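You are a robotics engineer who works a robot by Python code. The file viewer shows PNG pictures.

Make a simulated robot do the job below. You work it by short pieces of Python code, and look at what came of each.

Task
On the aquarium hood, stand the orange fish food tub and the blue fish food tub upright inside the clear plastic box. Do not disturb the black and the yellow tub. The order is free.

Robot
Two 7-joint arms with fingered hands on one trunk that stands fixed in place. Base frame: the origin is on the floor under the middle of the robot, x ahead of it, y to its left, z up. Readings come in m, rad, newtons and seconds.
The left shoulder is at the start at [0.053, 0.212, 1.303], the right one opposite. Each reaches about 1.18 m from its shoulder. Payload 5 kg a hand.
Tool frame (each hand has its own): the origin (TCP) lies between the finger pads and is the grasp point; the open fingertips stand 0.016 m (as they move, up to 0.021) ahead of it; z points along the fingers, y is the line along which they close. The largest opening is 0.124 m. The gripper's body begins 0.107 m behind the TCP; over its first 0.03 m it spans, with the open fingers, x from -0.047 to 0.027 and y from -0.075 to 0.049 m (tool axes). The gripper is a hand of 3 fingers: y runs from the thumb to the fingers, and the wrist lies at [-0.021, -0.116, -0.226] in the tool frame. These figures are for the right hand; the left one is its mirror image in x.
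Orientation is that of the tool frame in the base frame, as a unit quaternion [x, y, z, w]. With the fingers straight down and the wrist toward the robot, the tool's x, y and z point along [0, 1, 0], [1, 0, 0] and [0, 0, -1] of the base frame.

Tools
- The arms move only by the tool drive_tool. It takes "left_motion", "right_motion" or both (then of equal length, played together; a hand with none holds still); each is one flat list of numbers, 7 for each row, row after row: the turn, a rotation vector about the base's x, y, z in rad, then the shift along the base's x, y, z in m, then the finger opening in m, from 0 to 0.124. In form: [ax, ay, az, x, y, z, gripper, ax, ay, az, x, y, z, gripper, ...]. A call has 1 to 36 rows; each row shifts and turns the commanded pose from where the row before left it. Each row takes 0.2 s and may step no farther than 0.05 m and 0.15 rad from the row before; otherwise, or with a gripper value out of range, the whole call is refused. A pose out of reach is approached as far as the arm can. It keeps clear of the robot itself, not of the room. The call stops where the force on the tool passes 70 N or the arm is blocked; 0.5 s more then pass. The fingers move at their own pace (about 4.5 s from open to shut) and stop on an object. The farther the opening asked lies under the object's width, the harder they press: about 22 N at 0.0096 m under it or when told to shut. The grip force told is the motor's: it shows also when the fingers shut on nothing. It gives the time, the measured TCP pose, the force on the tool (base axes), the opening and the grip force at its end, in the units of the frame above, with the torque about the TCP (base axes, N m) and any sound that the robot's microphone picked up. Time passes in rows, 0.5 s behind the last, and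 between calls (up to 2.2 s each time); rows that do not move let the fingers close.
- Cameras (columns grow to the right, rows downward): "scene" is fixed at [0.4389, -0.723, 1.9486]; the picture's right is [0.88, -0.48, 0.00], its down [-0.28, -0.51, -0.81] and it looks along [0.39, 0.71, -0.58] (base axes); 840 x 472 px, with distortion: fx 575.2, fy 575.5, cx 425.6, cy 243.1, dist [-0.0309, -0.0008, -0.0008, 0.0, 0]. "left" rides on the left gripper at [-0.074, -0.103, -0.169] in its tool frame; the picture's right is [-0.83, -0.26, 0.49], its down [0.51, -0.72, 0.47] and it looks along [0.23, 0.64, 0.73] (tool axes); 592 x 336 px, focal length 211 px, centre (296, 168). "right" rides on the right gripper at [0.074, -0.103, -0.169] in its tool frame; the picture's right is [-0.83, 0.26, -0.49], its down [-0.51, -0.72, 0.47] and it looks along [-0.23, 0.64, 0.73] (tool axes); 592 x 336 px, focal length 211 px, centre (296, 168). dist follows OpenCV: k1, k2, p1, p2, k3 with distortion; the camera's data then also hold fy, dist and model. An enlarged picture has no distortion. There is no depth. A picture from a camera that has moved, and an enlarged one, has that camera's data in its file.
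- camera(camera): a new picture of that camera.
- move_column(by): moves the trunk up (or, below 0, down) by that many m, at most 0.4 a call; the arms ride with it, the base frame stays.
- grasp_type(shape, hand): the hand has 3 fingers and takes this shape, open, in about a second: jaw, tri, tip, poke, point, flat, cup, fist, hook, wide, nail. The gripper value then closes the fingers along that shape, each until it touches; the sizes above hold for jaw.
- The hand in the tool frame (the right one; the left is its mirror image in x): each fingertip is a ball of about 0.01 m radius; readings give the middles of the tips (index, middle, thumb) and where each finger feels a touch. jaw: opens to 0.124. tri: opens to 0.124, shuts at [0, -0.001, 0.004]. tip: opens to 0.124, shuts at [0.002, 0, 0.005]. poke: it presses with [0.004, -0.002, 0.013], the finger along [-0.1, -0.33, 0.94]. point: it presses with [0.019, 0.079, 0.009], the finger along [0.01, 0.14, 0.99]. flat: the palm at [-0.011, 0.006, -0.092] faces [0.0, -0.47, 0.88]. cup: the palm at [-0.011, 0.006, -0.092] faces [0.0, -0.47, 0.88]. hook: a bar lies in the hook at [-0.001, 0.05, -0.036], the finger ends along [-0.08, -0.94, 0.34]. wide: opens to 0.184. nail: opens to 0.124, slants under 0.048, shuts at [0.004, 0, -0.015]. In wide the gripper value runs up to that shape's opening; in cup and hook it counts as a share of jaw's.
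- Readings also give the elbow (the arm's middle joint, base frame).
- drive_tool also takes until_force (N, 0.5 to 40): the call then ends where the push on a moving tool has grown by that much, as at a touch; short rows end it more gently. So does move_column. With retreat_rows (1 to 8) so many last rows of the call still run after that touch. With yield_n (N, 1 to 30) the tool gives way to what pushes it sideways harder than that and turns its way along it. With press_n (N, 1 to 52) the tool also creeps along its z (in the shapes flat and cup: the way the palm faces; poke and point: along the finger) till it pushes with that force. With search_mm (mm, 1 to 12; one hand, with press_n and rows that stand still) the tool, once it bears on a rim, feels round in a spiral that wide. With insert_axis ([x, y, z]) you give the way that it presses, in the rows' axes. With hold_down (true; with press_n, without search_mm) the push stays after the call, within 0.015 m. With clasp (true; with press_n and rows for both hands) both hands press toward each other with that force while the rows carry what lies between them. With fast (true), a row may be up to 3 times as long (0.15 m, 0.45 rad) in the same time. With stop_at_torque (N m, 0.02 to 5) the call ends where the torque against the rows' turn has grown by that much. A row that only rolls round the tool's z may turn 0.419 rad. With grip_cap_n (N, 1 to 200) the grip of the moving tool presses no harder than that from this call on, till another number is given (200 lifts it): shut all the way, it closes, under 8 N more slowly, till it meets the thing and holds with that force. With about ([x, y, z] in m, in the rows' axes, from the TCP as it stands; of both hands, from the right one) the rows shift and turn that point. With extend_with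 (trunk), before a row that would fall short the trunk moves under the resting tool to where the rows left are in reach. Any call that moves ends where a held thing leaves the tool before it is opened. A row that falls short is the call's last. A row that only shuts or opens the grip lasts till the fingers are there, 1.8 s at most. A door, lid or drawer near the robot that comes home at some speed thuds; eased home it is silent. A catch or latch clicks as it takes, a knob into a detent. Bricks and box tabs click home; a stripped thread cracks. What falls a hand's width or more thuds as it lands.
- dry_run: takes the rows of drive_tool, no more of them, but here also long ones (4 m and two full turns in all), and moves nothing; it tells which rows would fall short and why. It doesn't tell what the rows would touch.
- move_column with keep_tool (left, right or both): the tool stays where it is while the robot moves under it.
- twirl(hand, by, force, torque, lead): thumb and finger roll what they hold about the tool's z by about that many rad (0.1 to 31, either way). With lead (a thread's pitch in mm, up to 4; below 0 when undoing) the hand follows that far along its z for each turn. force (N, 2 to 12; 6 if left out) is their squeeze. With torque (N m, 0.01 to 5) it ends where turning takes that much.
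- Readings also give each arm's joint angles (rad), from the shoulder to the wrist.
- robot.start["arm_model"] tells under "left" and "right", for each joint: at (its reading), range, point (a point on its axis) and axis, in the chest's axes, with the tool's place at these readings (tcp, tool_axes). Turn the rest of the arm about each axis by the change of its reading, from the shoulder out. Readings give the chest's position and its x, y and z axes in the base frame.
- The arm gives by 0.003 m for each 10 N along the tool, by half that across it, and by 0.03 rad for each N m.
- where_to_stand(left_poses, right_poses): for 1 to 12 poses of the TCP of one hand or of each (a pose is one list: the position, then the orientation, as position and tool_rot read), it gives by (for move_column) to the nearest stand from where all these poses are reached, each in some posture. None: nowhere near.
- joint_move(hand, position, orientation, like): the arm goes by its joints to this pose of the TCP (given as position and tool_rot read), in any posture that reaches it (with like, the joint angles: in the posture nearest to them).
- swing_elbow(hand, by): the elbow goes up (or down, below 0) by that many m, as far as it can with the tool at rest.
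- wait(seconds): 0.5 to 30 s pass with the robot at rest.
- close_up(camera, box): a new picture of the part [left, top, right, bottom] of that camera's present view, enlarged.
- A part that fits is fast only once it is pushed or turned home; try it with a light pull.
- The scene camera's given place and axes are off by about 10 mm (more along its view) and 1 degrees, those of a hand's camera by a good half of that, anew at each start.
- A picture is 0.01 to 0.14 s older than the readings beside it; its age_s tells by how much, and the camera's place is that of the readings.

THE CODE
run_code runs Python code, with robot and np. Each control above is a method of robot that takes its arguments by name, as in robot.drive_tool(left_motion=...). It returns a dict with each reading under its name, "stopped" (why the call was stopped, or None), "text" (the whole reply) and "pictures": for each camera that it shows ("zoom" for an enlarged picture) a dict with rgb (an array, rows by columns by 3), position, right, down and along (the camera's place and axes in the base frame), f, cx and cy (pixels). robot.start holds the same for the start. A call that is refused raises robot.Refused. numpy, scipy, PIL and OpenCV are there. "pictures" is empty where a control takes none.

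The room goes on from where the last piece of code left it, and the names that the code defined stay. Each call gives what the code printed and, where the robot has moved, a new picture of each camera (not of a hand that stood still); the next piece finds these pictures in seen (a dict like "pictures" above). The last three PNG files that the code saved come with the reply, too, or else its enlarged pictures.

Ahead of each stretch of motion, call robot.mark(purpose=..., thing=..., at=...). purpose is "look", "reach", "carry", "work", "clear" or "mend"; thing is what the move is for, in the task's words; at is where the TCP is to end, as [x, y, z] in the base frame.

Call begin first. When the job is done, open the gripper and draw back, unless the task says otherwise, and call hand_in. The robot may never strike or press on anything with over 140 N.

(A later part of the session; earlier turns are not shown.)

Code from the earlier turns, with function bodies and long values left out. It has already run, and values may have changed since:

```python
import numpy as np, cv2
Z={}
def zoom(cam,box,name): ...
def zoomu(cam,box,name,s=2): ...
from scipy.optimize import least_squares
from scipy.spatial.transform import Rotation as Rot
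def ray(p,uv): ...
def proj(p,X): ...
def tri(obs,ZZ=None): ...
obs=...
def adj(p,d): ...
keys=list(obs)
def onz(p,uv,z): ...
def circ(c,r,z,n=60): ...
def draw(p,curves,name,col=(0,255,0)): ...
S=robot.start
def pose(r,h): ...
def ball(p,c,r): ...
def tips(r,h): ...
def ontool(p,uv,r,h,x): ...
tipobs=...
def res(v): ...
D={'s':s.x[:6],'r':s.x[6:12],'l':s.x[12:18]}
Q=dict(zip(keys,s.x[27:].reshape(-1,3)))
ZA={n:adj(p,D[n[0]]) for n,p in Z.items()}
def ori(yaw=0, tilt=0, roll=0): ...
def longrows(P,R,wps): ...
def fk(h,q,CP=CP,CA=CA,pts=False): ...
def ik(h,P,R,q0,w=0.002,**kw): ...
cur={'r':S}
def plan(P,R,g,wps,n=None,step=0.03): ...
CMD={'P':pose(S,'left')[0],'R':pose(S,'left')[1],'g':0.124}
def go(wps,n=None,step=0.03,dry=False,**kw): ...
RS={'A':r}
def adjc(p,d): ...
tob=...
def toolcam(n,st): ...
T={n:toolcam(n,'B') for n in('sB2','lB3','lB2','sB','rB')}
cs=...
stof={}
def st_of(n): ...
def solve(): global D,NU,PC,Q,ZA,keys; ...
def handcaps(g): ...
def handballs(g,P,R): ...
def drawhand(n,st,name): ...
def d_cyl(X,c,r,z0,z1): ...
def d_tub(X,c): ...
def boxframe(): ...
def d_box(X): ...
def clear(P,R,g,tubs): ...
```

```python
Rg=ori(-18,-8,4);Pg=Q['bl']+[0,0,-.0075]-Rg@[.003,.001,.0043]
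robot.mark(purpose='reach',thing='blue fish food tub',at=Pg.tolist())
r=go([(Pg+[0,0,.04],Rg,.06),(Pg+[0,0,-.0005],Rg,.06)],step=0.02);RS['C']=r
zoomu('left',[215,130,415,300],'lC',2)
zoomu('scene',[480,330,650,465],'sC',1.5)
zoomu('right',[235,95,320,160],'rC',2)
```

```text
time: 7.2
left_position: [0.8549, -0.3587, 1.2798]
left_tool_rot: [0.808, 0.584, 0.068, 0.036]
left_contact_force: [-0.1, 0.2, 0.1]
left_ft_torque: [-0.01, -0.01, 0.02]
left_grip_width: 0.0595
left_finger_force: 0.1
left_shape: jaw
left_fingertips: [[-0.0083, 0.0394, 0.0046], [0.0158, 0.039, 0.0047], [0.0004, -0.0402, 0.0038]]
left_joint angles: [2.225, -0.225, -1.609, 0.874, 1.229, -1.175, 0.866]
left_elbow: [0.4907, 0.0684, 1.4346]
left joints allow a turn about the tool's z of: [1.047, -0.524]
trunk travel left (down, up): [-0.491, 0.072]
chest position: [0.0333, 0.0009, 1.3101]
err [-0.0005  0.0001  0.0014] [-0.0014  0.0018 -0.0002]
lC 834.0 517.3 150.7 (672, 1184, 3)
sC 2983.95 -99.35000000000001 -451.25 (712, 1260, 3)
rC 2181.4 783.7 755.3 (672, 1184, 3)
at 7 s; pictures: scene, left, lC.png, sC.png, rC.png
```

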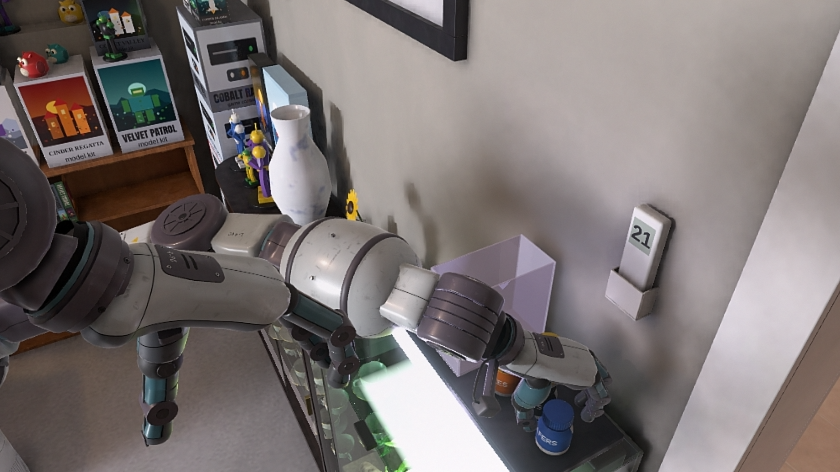

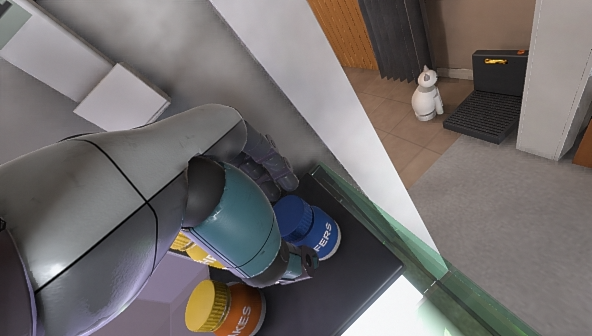

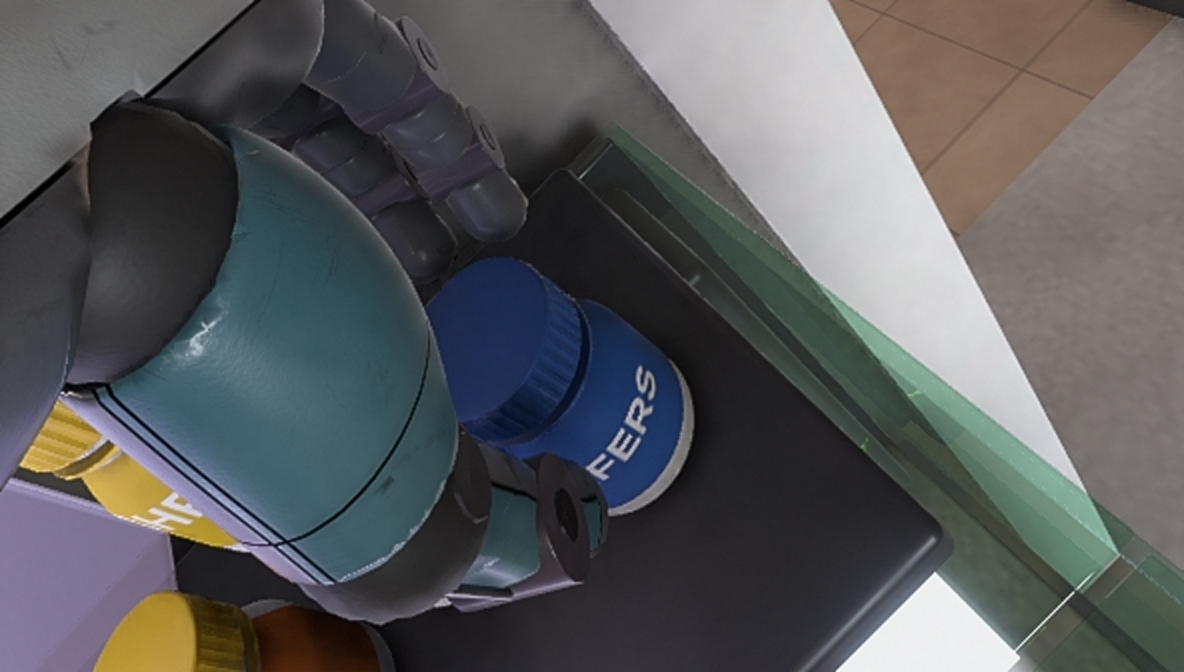

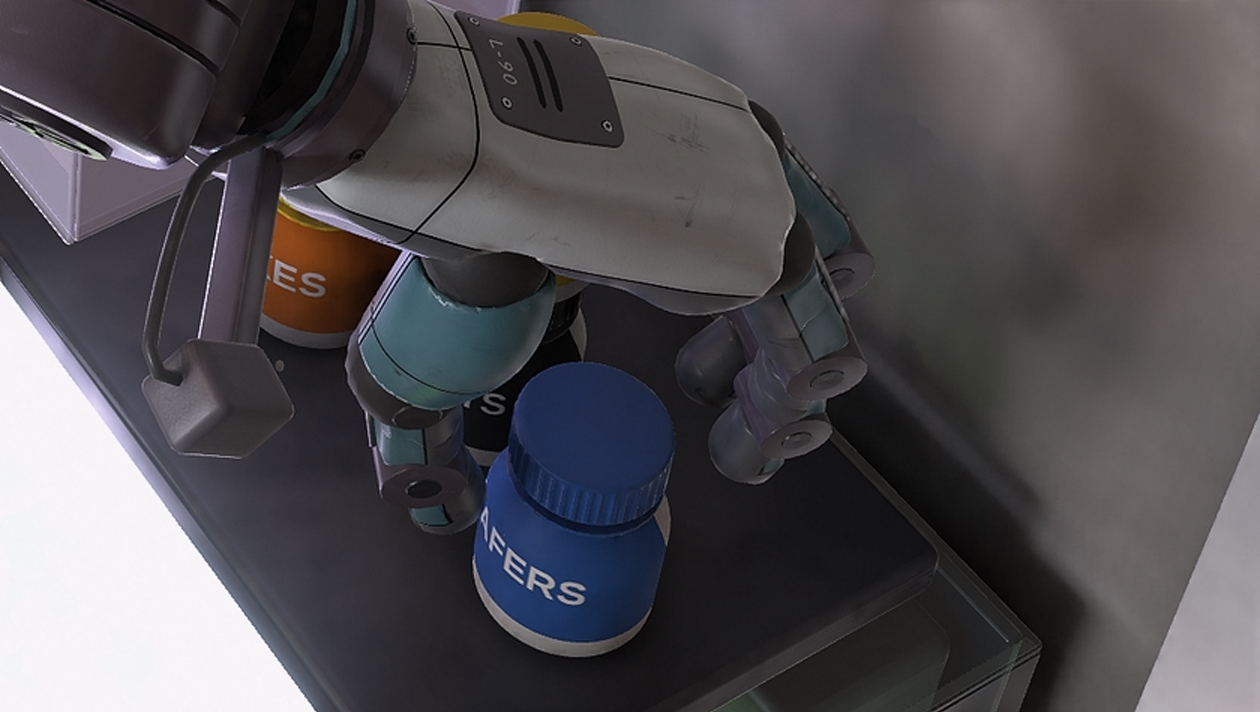

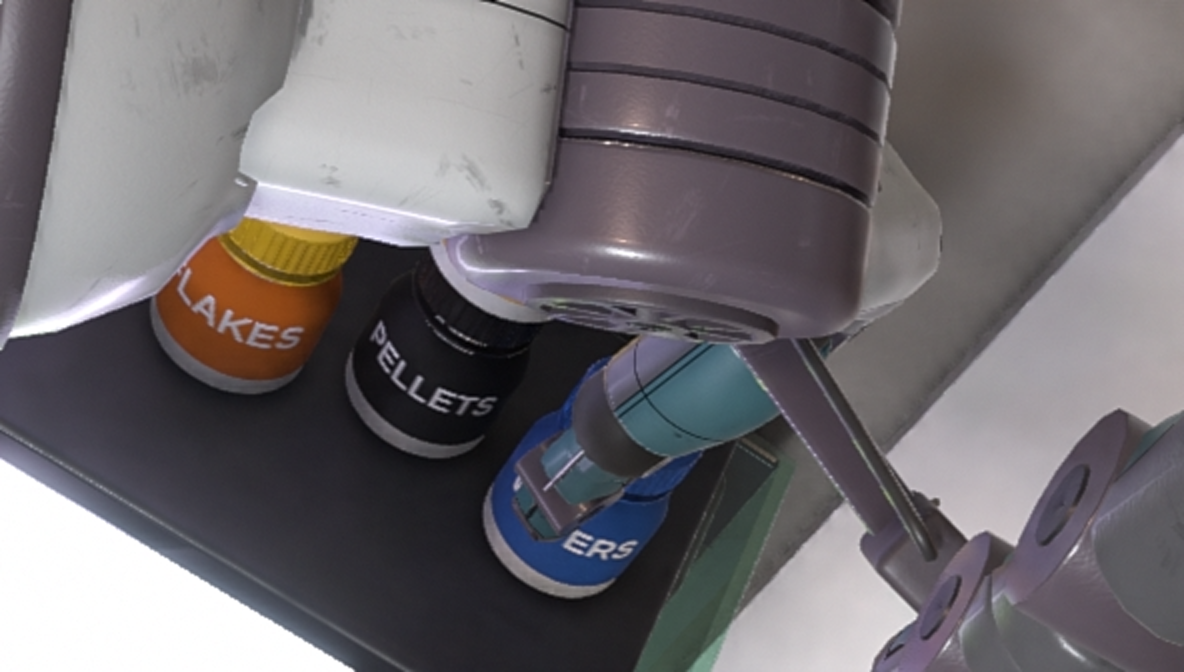

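```python
obs['bl'].update(lC=(484,340))
tob+=[('sC','C','left',0,(746,446),3),('sC','C','left',1,(712,368),3),('sC','C','left',2,(443,493),4),('rC','C','left',2,(545,505),5)]
solve()
P,R=PC['C'];print(R.T@(Q['bl']-P),(P+np.array(r['left_fingertips'])@R.T-Q['bl']).round(4))
c=Q['bl'];cs=[circ(c,0.021,c[2]),circ(c,0.021,c[2]-0.015),circ(c,0.025,c[2]-0.069)]
draw(ZA['lC'],cs+[ball(ZA['lC'],P+R@t,.01) for t in r['left_fingertips']],'o1.png')
draw(ZA['sC'],cs+[ball(ZA['sC'],P+R@t,.01) for t in r['left_fingertips']],'o2.png')
```

```text
39.85347974224346 [[ 0.0036 -0.0073  0.0155 -0.0063  0.0016  0.0032]
 [-0.0029 -0.0047 -0.0065 -0.0013 -0.0048 -0.0036]
 [-0.0031 -0.0032  0.0037  0.0053  0.0108  0.0096]] [ 0.     -0.0001 -0.0003  0.0002  0.0004 -0.0004 -0.0002 -0.0006  0.001 ]
  res tip sh2 2 [-9.5 -1.5]
  res tip lh 0 [7.7 1.4]
  res tip lh 1 [4.8 0. ]
  res tip rA 1 [ 0.7 -3.1]
  res tip lA 0 [-8.8  0.3]
  res tip rC 2 [ 7.7 -7.2]
{'A': [0.0, 0.0008, -0.0012, 0.0018, -0.0022, 0.0007], 'B': [-0.0002, -0.0004, -0.0003, -0.0011, 0.0003, 0.0003], 'S': [-0.0005, -0.0004, 0.0008, -0.0016, 0.0029, -0.0028], 'C': [0.0005, -0.0002, 0.0005, -0.0001, -0.0005, 0.0]}
TNL [ 0.7999 -0.0943  1.3816] [0.0012 0.001  0.0012]
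TNR [ 0.8019 -0.1837  1.3817] [0.0011 0.0009 0.0012]
TFL [ 0.9776 -0.0917  1.3818] [0.0015 0.0013 0.0013]
TFR [ 0.979  -0.1808  1.3822] [0.0014 0.0011 0.0013]
BNL [ 0.7999 -0.0941  1.2114] [0.0013 0.0012 0.0017]
BNR [ 0.8015 -0.1833  1.2113] [0.0012 0.0011 0.0017]
or [ 0.8579 -0.2354  1.2825] [0.0012 0.001  0.0014]
ye [ 0.8774 -0.2959  1.3542] [0.0012 0.0009 0.0013]
bl [ 0.8577 -0.3561  1.2819] [0.0013 0.0008 0.0014]
hold1 [ 0.9708 -0.3541  1.4023] [0.002  0.0013 0.0019]
hold2 [ 0.97   -0.2958  1.4029] [0.002  0.0014 0.0019]
hoodNL [ 7.8460e-01 -1.0000e-04  1.2082e+00] [0.0022 0.0025 0.0032]
knob [0.8123 0.0464 1.2051] [0.002  0.0021 0.0026]
[ 0.00347979  0.00150692 -0.00118483] [[ 0.0328 -0.023  -0.0013]
 [ 0.0399 -0.      0.0002]
 [-0.0394  0.0103 -0.0109]]
at 7 s; pictures: o1.png, o2.png
```

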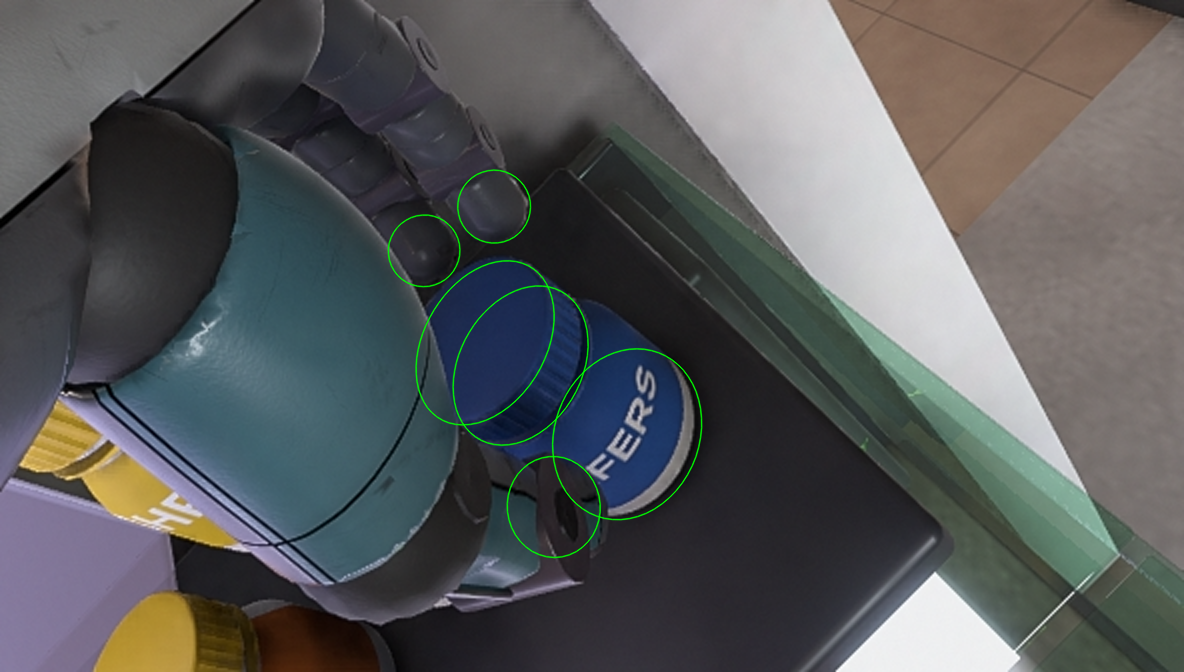

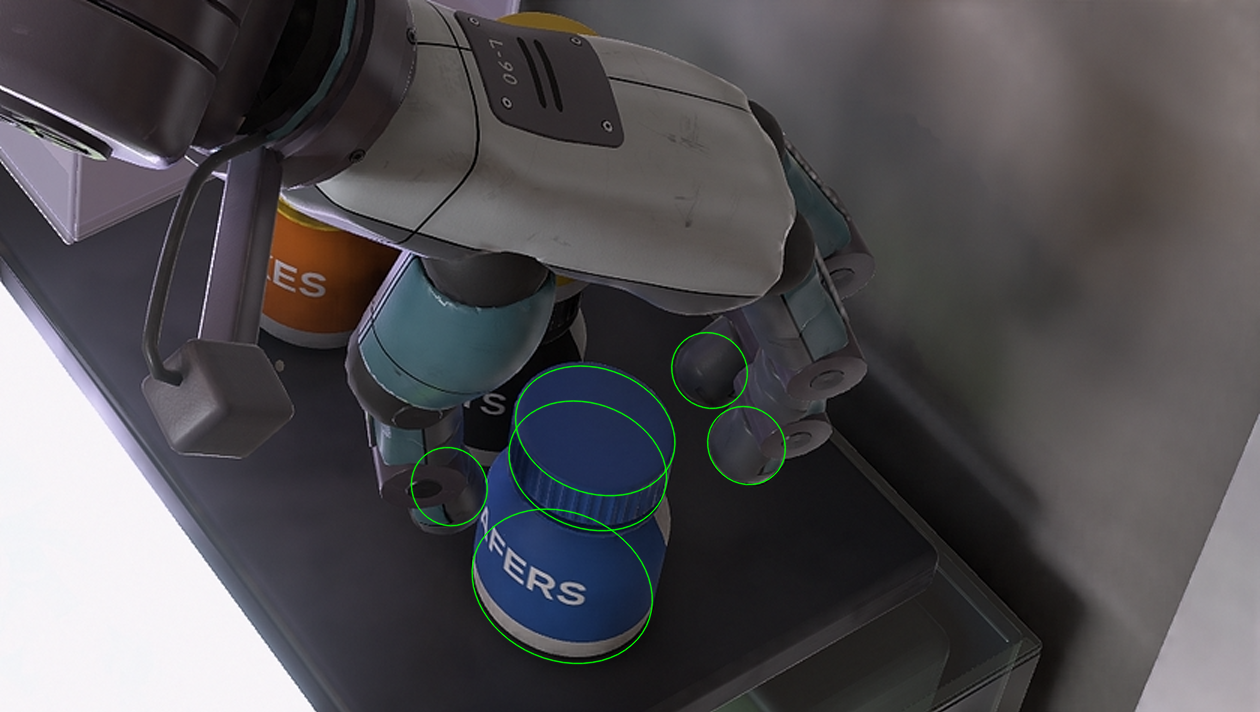

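```python
def show(r):
    print('\n'.join(l for l in r['text'].split('\n') if not l.startswith(('right','chest','trunk','left joints'))))
def rowsgo(pl,**kw):
    r=robot.drive_tool(left_motion=longrows(CMD['P'],CMD['R'],pl),**kw);cur['r']=r
    CMD.update(P=np.array(pl[-1][0]),R=pl[-1][1],g=pl[-1][2]);P,R=pose(r,'left');show(r)
    print('err',(P-CMD['P']).round(4),Rot.from_matrix(R@CMD['R'].T).as_rotvec().round(4))
    if r['stopped']: CMD.update(P=P,R=R)
    return r
Rg=ori(-18,-7,4);Pg=CMD['P']+[0,0,-.0032]
r=rowsgo([(Pg,Rg,.054),(Pg,Rg,.048),(Pg,Rg,.028),(Pg,Rg,.028),(Pg,Rg,.028)],grip_cap_n=9);RS['D']=r
zoomu('left',[215,130,415,300],'lD',2)
zoomu('scene',[480,330,650,465],'sD',1.5)
```

```text
time: 9.8
left_position: [0.856, -0.3589, 1.275]
left_tool_rot: [0.808, 0.585, 0.064, 0.028]
left_contact_force: [0.1, 0.4, -0.1]
left_mean force: [0.21, -0.08, 0.06]
left_ft_torque: [0.02, 0.02, 0.02]
left_grip_width: 0.0367
left_finger_force: 9.1
left_shape: jaw
left_fingertips: [[-0.0092, 0.0258, 0.0056], [0.0161, 0.0264, 0.0037], [-0.0002, -0.029, 0.0027]]
left_touch: [[-0.0059, 0.0198, 0.004], [0.0116, 0.0178, 0.0026], [-0.0002, -0.0211, 0.003]]
left_joint angles: [2.222, -0.234, -1.606, 0.857, 1.241, -1.185, 0.846]
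left_elbow: [0.4931, 0.0675, 1.4289]
err [ 0.0006 -0.0001 -0.0002] [0.0013 0.0011 0.0011]
lD 834.0 517.3 150.7 (672, 1184, 3)
sD 2983.95 -99.35000000000001 -451.25 (712, 1260, 3)
at 10 s; pictures: scene, left, lD.png, sD.png
```

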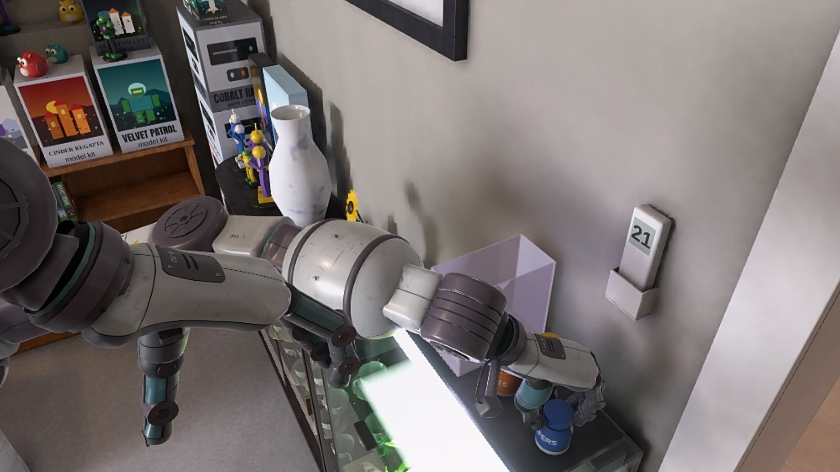

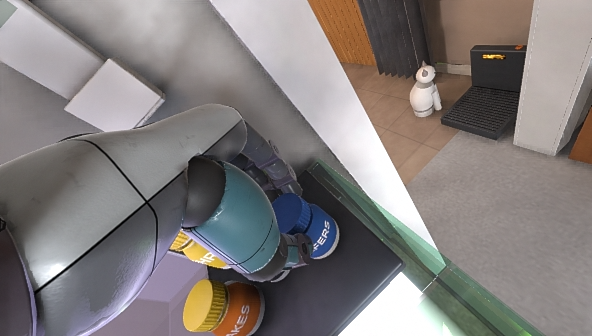

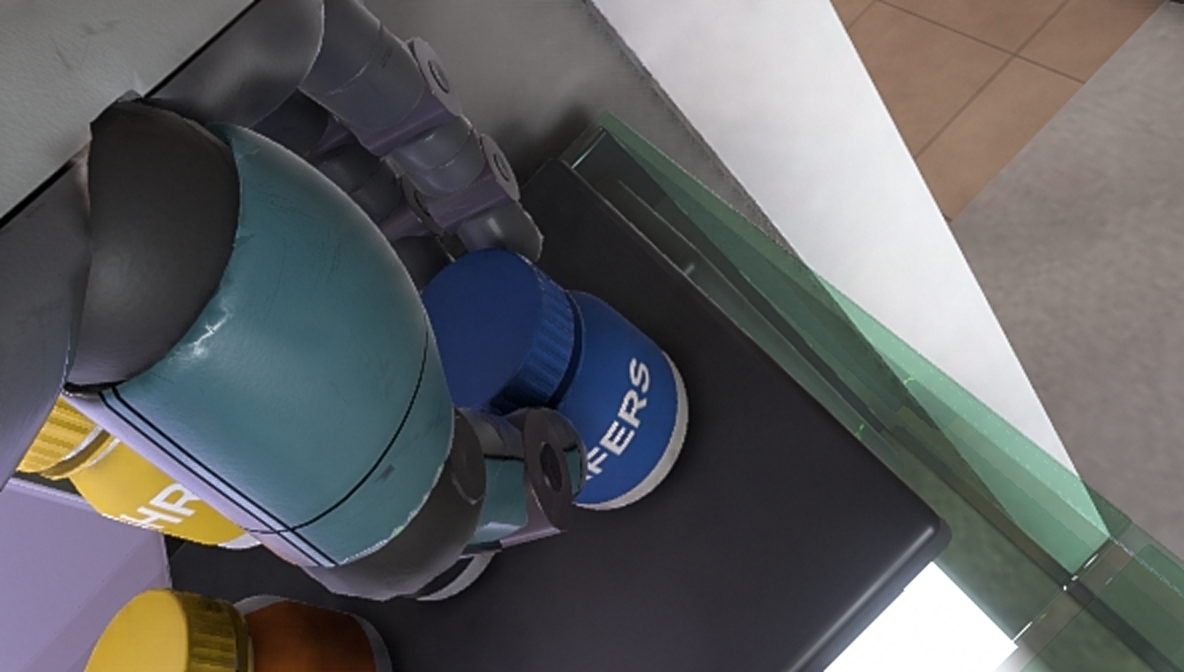

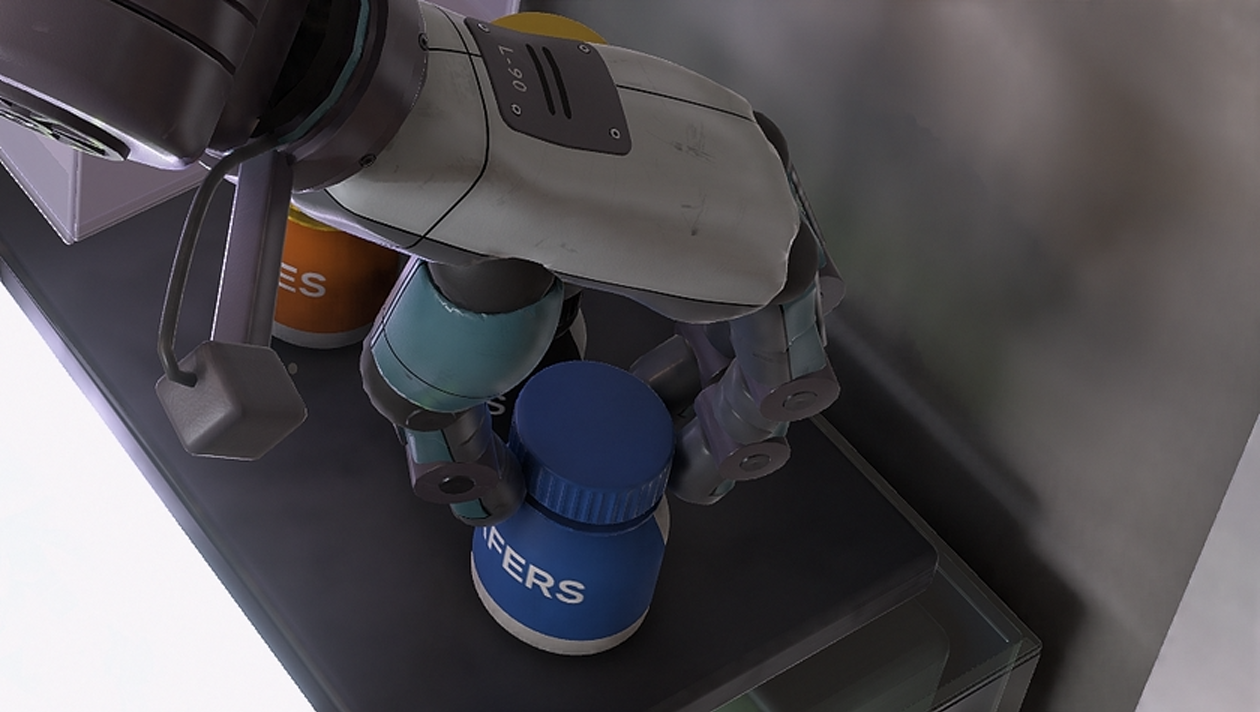

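```python
for n,st,uv in(('sC','C',(838,273)),('sD','D',(808,291))):
    print(ontool(adjc(Z[n],D['s']),uv,RS[st],'left',0.008).round(4))
T={n:toolcam(n,n[1]) for n in('sD','lD','sC','lC')}
for k,o in dict(iPIP=dict(sD=(798,400),lD=(435,72)),iDIP=dict(sD=(754,461),lD=(502,165)),th2=dict(sD=(455,485),lD=(553,468)),th1=dict(sD=(432,419),lD=(467,455)),th1C=dict(sC=(418,416),lC=(472,478))).items():print(k,tri(o,T).round(4))
Pd,Rd=pose(RS['D'],'left');lid_t=Rd.T@(Q['bl']-Pd);ax_t=Rd.T@[0,0,1.];print(lid_t,ax_t)
bc,ba,bL,bW=boxframe();RB=Rot.from_euler('z',ba).as_matrix();by=np.degrees(ba)
def inbox(u,v,z): # u from the inner near wall, v from the centre line
    p=bc+RB@[u-bL/2+.003,v,0];p[2]=z;return p
for tilt in(-7,-11,-14,-17):
    for u in(.097,.102):
        R=ori(by,tilt,4);P=inbox(u,0.001,1.278)
        base=P+R@(lid_t-0.07*ax_t)
        print(tilt,u,'base u',round((RB.T@(base-bc))[0]+bL/2-.003,4),clear(P,R,.05,{}))
```

```text
[ 0.008   0.0693 -0.0403]
[ 0.008   0.0602 -0.0417]
iPIP [-0.0232  0.0433 -0.0456]
iDIP [-0.02    0.0357 -0.0145]
th2 [-0.0128 -0.0431 -0.0251]
th1 [-0.0176 -0.0516 -0.0663]
th1C [-0.0144 -0.0524 -0.0582]
[ 0.00369737  0.00157163 -0.00652933] [ 0.07066619  0.12013172 -0.9902397 ]
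-7 0.097 base u 0.0979 {'near': (21.7, 10), 'far': (1.7, 3), 'left': (7.7, 12), 'right': (6.6, 10)}
-7 0.102 base u 0.1029 {'near': (25.8, 10), 'far': (-3.3, 3), 'left': (7.7, 12), 'right': (6.6, 10)}
-11 0.097 base u 0.1023 {'near': (11.8, 10), 'far': (5.4, 3), 'left': (7.4, 12), 'right': (6.6, 10)}
-11 0.102 base u 0.1073 {'near': (15.8, 10), 'far': (0.4, 3), 'left': (7.4, 12), 'right': (6.6, 10)}
-14 0.097 base u 0.1056 {'near': (4.3, 10), 'far': (8.3, 3), 'left': (6.8, 12), 'right': (6.6, 10)}
-14 0.102 base u 0.1106 {'near': (8.3, 10), 'far': (3.3, 3), 'left': (6.8, 12), 'right': (6.6, 10)}
-17 0.097 base u 0.1088 {'near': (-3.1, 10), 'far': (11.4, 3), 'left': (5.4, 12), 'right': (6.6, 10)}
-17 0.102 base u 0.1138 {'near': (0.8, 10), 'far': (6.4, 3), 'left': (5.4, 12), 'right': (6.6, 10)}
at 10 s; pictures: none, as the robot has not moved
```

```python
def handcaps(g):
    d=(g-0.06)/2
    iM,iP,iD,iT=[-.012,.034,-.090],[-.0115,.0517+.7*d,-.044],[-.009,.0475+1.0*d,-.013],[-.0085,.039+d,.0046]
    mM,mP,mD,mT=[.021,.038,-.094],[.019,.069+.75*d,-.042],[.017,.053+1.0*d,-.0105],[.0158,.039+d,.0047]
    tB,t1,t2,tT=[-.008,-.030,-.098],[-.001,-.053-.1*d,-.059],[0,-.0505-.65*d,-.020],[0,-.040-d,.004]
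    c=[(iM,iP,.012),(iP,iD,.0105),(iD,iT,.0095),(mM,mP,.012),(mP,mD,.0105),(mD,mT,.0095),(tB,[-.004,-.042,-.075],.019),(tB,t1,.015),(t1,t2,.0118),(t2,tT,.0108)]
    for x in(-.010,.005,.02): c.append(([x,.028,-.098],[x+.008,-.048,-.135],.019))
    for a in np.linspace(0,2*np.pi,12,endpoint=False):
        u=np.cos(a)*np.array([1,0,0])+np.sin(a)*np.array([0,.8,-.6])
        c.append((np.array([.021,-.074,-.170])+.033*u,np.array([.021,-.09,-.19])+.033*u,.008))
    return [(np.array(a),np.array(b),r) for a,b,r in c]
Rb=ori(by,-10,4);Pb=inbox(.100,.001,1.279)
robot.mark(purpose='carry',thing='blue fish food tub',at=Pb.tolist())
P=CMD['P'];g=.028
r=go([(P+[-.004,-.004,.035],Rg,g),(P+[-.02,-.002,.12],ori(-16,-8,4),g),([.835,-.32,1.465],ori(-12,-8,4),g),([.868,-.21,1.487],ori(-4,-8,4),g),(inbox(.094,.001,1.465),ori(by,-8,4),g)],step=0.03);RS['E']=r
zoomu('left',[170,100,450,336],'lE',2)
zoomu('scene',[400,140,620,380],'sE',1.5)
zoomu('right',[165,0,325,140],'rE',2)
```

```text
time: 13.9
left_position: [0.8983, -0.1367, 1.4642]
left_tool_rot: [0.7, 0.71, 0.074, 0.023]
left_contact_force: [0.3, 0.7, 0.9]
left_ft_torque: [0.05, 0.04, 0.01]
left_grip_width: 0.0341
left_finger_force: 9.6
left_shape: jaw
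left_fingertips: [[-0.0072, 0.0266, 0.0048], [0.0161, 0.0264, 0.0037], [-0.0015, -0.0291, 0.005]]
left_touch: [[-0.0063, 0.02, 0.0045], [0.0132, 0.0172, 0.0024], [-0.0009, -0.0218, 0.004]]
left_joint angles: [2.416, 0.012, -1.567, 0.883, 1.295, -1.431, 0.862]
left_elbow: [0.4778, 0.1828, 1.5263]
left joints allow a turn about the tool's z of: [1.222, -0.873]
trunk travel left (down, up): [-0.491, 0.072]
chest position: [0.0341, -0.0003, 1.3114]
err [ 0.0004 -0.0002 -0.0008] [0.0012 0.0016 0.0037]
lE 600.8 552.7 194.1 (672, 1184, 3)
sE 1697.6999999999998 379.45000000000005 305.5 (712, 1260, 3)
rE 1012.8 837.3 806.9 (672, 1184, 3)
at 14 s; pictures: scene, left, lE.png, sE.png, rE.png
```

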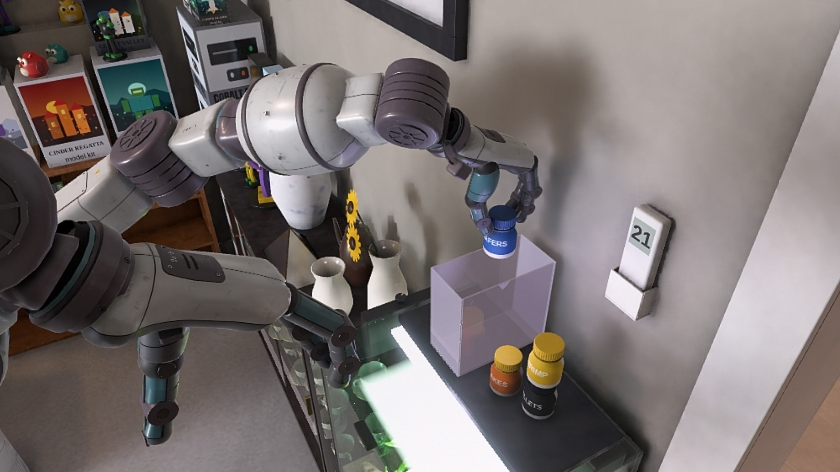

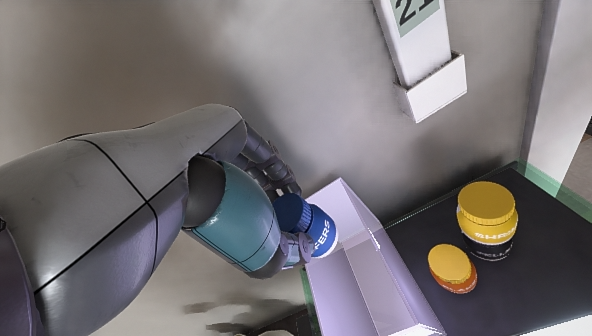

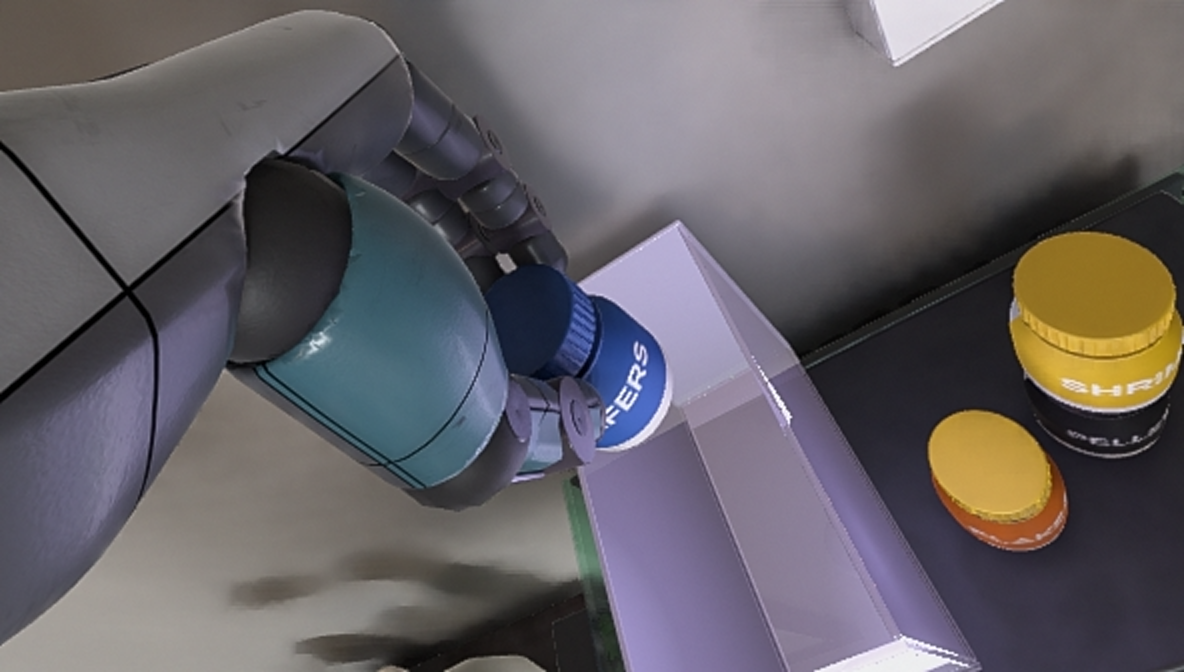

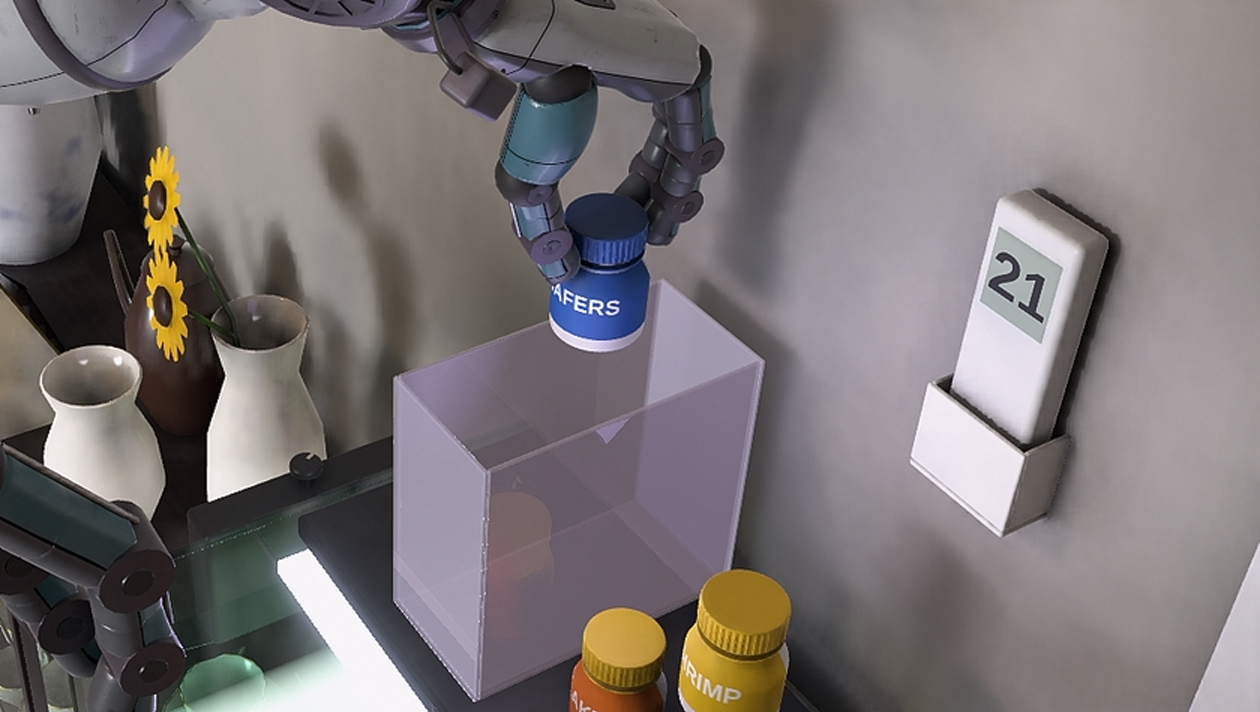

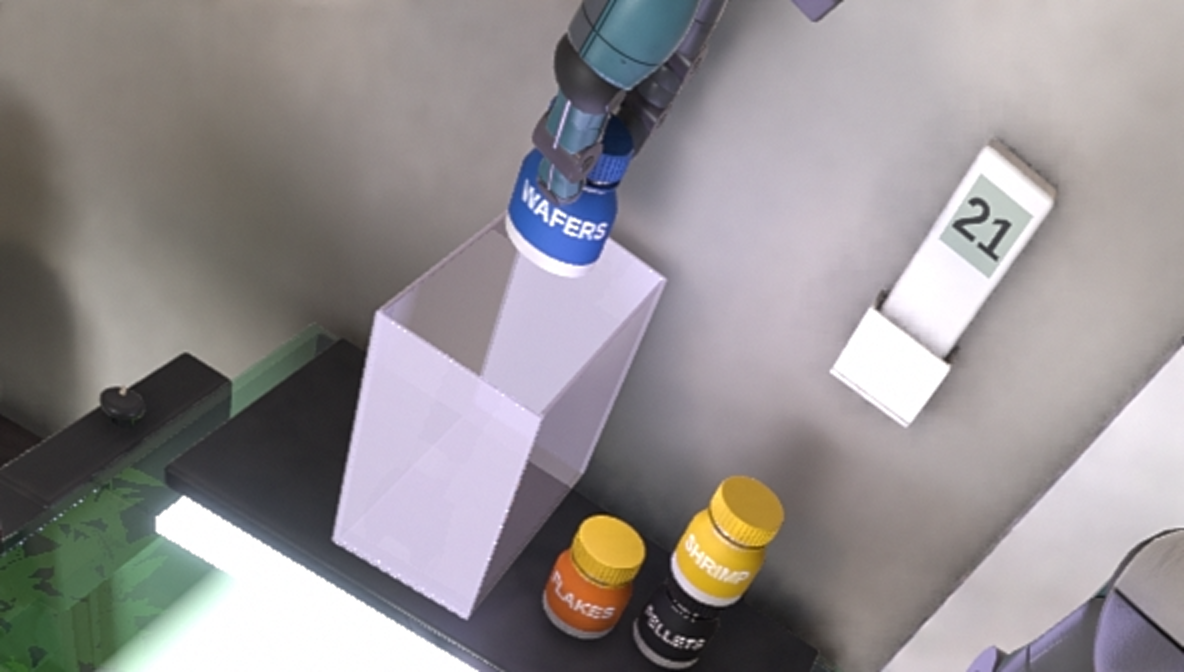

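```python
obs['TFR'].update(lE=(678,220));obs['TNR'].update(lE=(903,637));obs['or'].update(lE=(989,462));obs['ye'].update(lE=(1094,286));obs['hold2'].update(lE=(894,66))
zoomu('scene',[455,160,565,270],'sE2',1.5)
zoomu('left',[215,130,415,300],'lE2',2)
solve()
bc,ba,bL,bW=boxframe();RB=Rot.from_euler('z',ba).as_matrix();by=np.degrees(ba);print(bc,by,bL,bW)
def tubcurves(top,ax):
    ax=ax/np.linalg.norm(ax);a=np.cross(ax,[1,0,0]);a/=np.linalg.norm(a);b=np.cross(ax,a);t=np.linspace(0,2*np.pi,50)[:,None]
    return [top-h*ax+rr*(np.cos(t)*a+np.sin(t)*b) for h,rr in((0,.021),(.014,.021),(.068,.0243))]
def boxcurves():
    return [np.array([Q[k] for k in('TNL','TNR','TFR','TFL','TNL','BNL','BNR','TNR')])]
P,R=PC['E'];cs=tubcurves(P+R@lid_t,R@ax_t)+boxcurves()
draw(ZA['sE2'],cs,'o1.png');draw(ZA['lE2'],cs,'o2.png');draw(ZA['rE'],cs,'o3.png')
```

```text
sE2 3715.0499999999997 83.94999999999999 537.4000000000001 (712, 1260, 3)
lE2 834.0 517.3 150.7 (672, 1184, 3)
45.07085245119577 [[ 0.0037 -0.0073  0.0151 -0.006   0.0015  0.0031]
 [-0.0026 -0.0046 -0.0065 -0.0008 -0.0055 -0.004 ]
 [-0.0029 -0.0031  0.0029  0.0058  0.0097  0.0097]] [-0.     -0.0001 -0.0003  0.0002  0.0005 -0.0004 -0.0003 -0.0006  0.001 ]
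  res tip sh2 2 [-9.5 -1.3]
  res tip lh 0 [7.8 1.6]
  res tip lh 1 [5.  0.2]
  res tip rA 1 [ 0.8 -3.1]
  res tip lA 0 [-8.7  0.4]
  res tip rC 2 [ 8.4 -6.9]
{'A': [0.0003, 0.001, -0.0013, 0.0021, -0.0021, 0.0008], 'B': [0.0001, -0.0004, -0.0003, -0.0013, 0.0, 0.0002], 'S': [-0.0004, 0.0, 0.0008, -0.0013, 0.0033, -0.0028], 'C': [0.0007, -0.0002, 0.0005, -0.0001, -0.0005, -0.0], 'D': [-0.0, 0.0, -0.0, -0.0, 0.0, 0.0], 'E': [-0.0009, -0.0006, 0.0001, -0.0005, -0.0005, 0.0001]}
TNL [ 0.8002 -0.0938  1.3813] [0.0011 0.001  0.0012]
TNR [ 0.8026 -0.1834  1.3812] [0.001  0.0008 0.0012]
TFL [ 0.9783 -0.0911  1.3815] [0.0014 0.0012 0.0013]
TFR [ 0.9798 -0.1802  1.3819] [0.0014 0.001  0.0012]
BNL [ 0.8002 -0.0935  1.2108] [0.0012 0.0011 0.0016]
BNR [ 0.8019 -0.1828  1.2107] [0.0012 0.001  0.0016]
or [ 0.8581 -0.235   1.2822] [0.0011 0.0009 0.0013]
ye [ 0.8775 -0.2956  1.3541] [0.0011 0.0008 0.0012]
bl [ 0.8581 -0.3559  1.2816] [0.0012 0.0008 0.0014]
hold1 [ 0.9715 -0.3538  1.402 ] [0.002  0.0012 0.0019]
hold2 [ 0.9725 -0.2941  1.4009] [0.0015 0.001  0.0014]
hoodNL [7.8500e-01 7.0000e-04 1.2075e+00] [0.0022 0.0025 0.0031]
knob [0.8127 0.0473 1.2044] [0.0019 0.002  0.0026]
[ 0.89023633 -0.13711745  1.38145076] 0.9326396829925606 0.17760627438995927 0.08935623489114818
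at 14 s; pictures: o1.png, o2.png, o3.png
```

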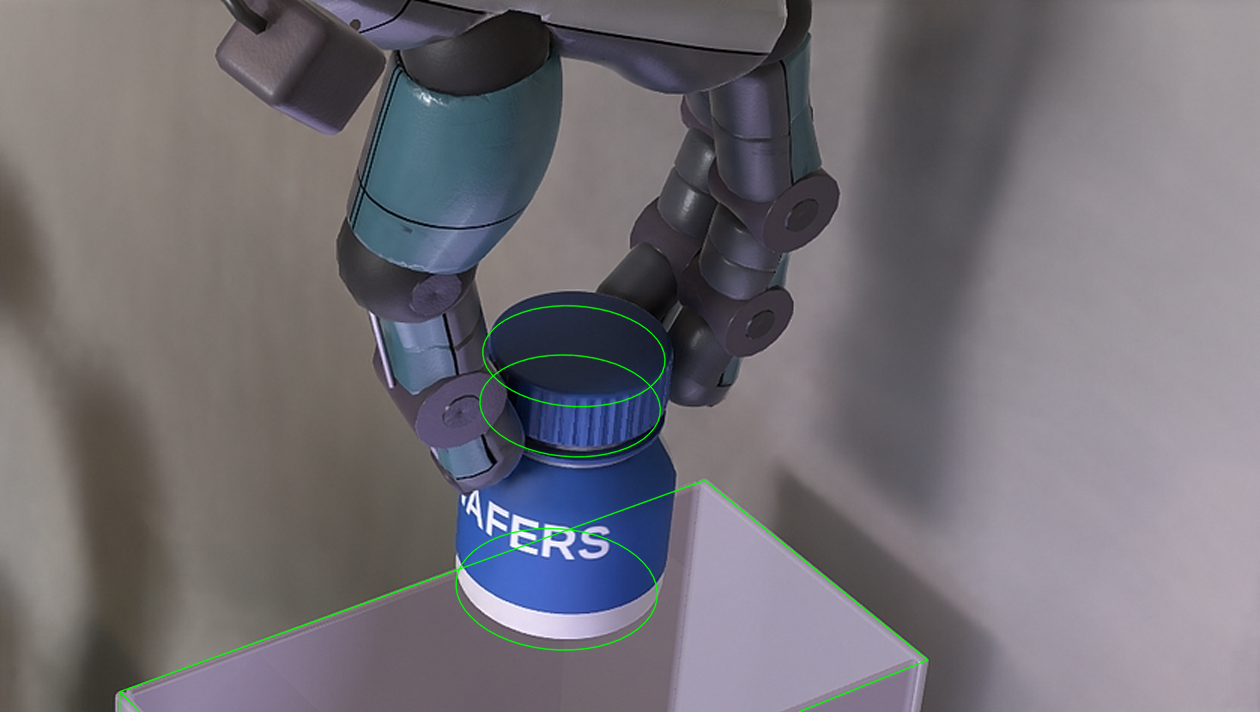

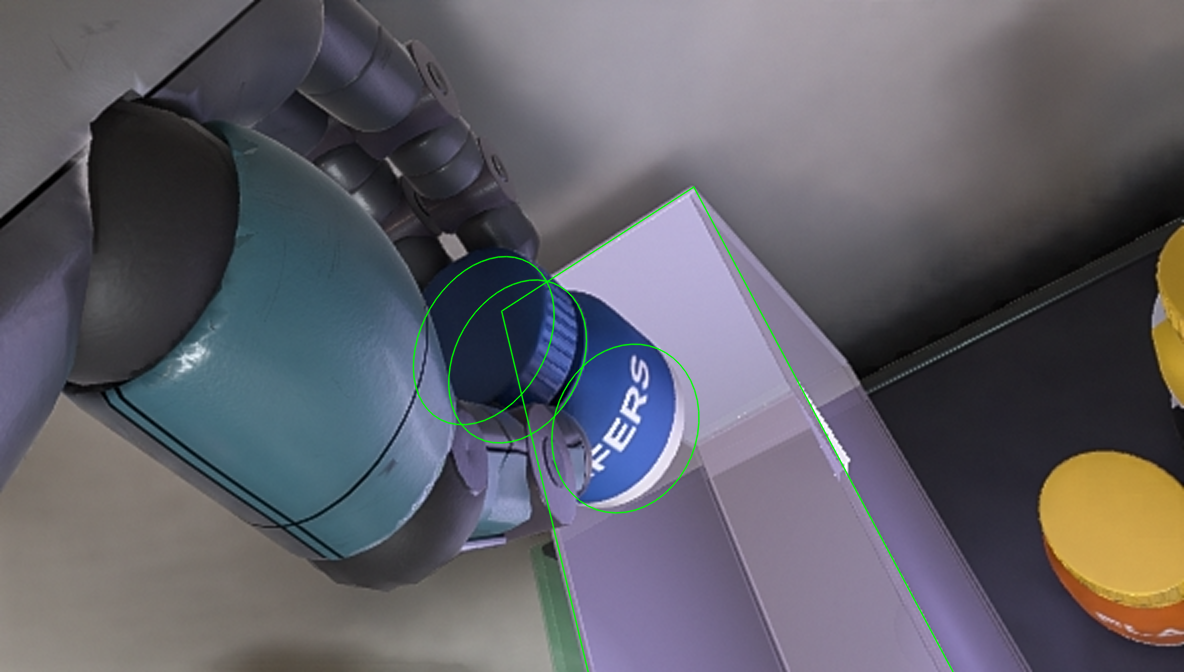

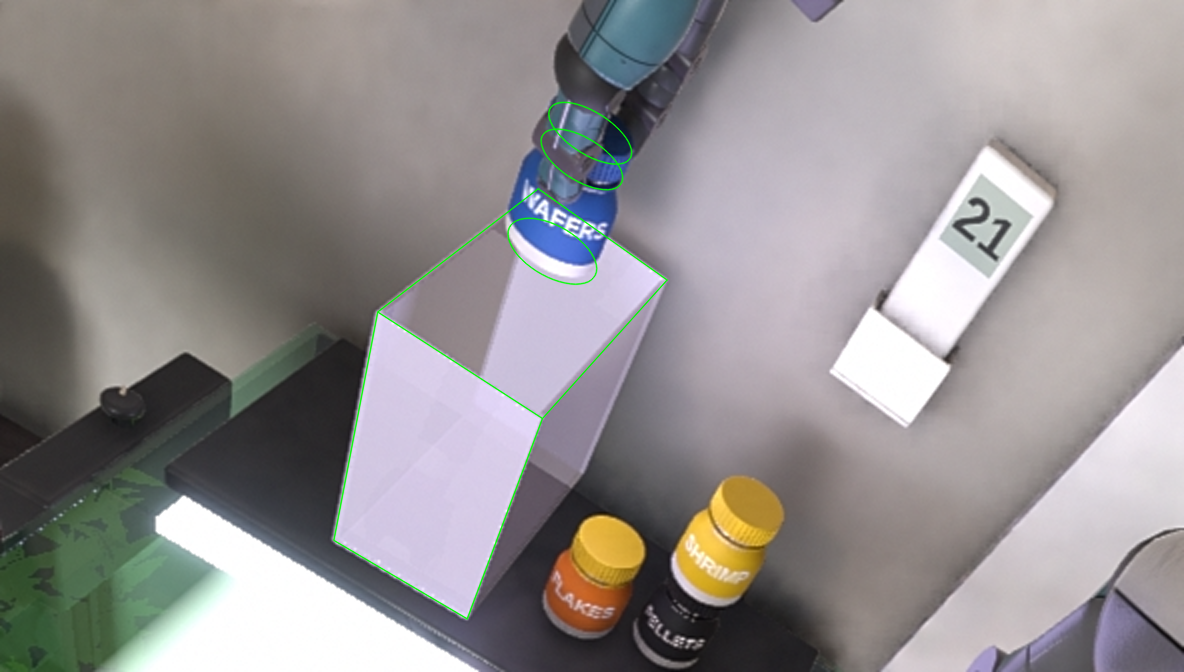

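```python
Rb=ori(by,-10,4)
for z in(1.42,1.38,1.32,1.278):print(clear(inbox(.097,.0005,z),Rb,.037,{}))
r=go([(inbox(.094,.0005,1.41),ori(by,-9,4),g),(inbox(.097,.0005,1.315),Rb,g)],step=0.016);RS['F']=r
zoomu('left',[170,60,500,336],'lF',2)
zoomu('scene',[400,190,600,380],'sF',1.5)
zoomu('right',[175,15,305,135],'rF',2)
```

```text
{}
{'far': (29.0, 4), 'left': (15.9, 5), 'right': (23.9, 2)}
{'near': (20.7, 7), 'far': (10.4, 3), 'left': (13.8, 3), 'right': (14.2, 0)}
{'near': (14.5, 10), 'far': (10.4, 3), 'left': (8.1, 12), 'right': (6.1, 10)}
time: 17.2
left_position: [0.9031, -0.1356, 1.3156]
left_tool_rot: [0.701, 0.707, 0.086, 0.036]
left_contact_force: [-0.4, 0.9, -0.2]
left_ft_torque: [0.03, 0.0, 0.02]
left_grip_width: 0.0345
left_finger_force: 8.0
left_shape: jaw
left_fingertips: [[-0.0072, 0.0266, 0.0048], [0.0161, 0.0264, 0.0037], [-0.0015, -0.0291, 0.005]]
left_touch: [[-0.0045, 0.02, 0.0036], [0.0129, 0.0185, 0.0027], [-0.0015, -0.0216, 0.0031]]
left_joint angles: [2.283, 0.12, -1.656, 1.178, 1.152, -1.326, 1.103]
left_elbow: [0.5042, 0.2333, 1.4639]
left joints allow a turn about the tool's z of: [1.745, -1.222]
trunk travel left (down, up): [-0.491, 0.072]
chest position: [0.0337, 0.0003, 1.3111]
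err [0.0017 0.0008 0.0006] [-0.0001  0.0012 -0.0016]
lF 513.8 497.5 263.5 (672, 1184, 3)
sF 2145.8999999999996 351.1 198.54999999999998 (712, 1260, 3)
rF 1181.6 906.1 857.3 (672, 1184, 3)
at 17 s; pictures: scene, left, lF.png, sF.png, rF.png
```

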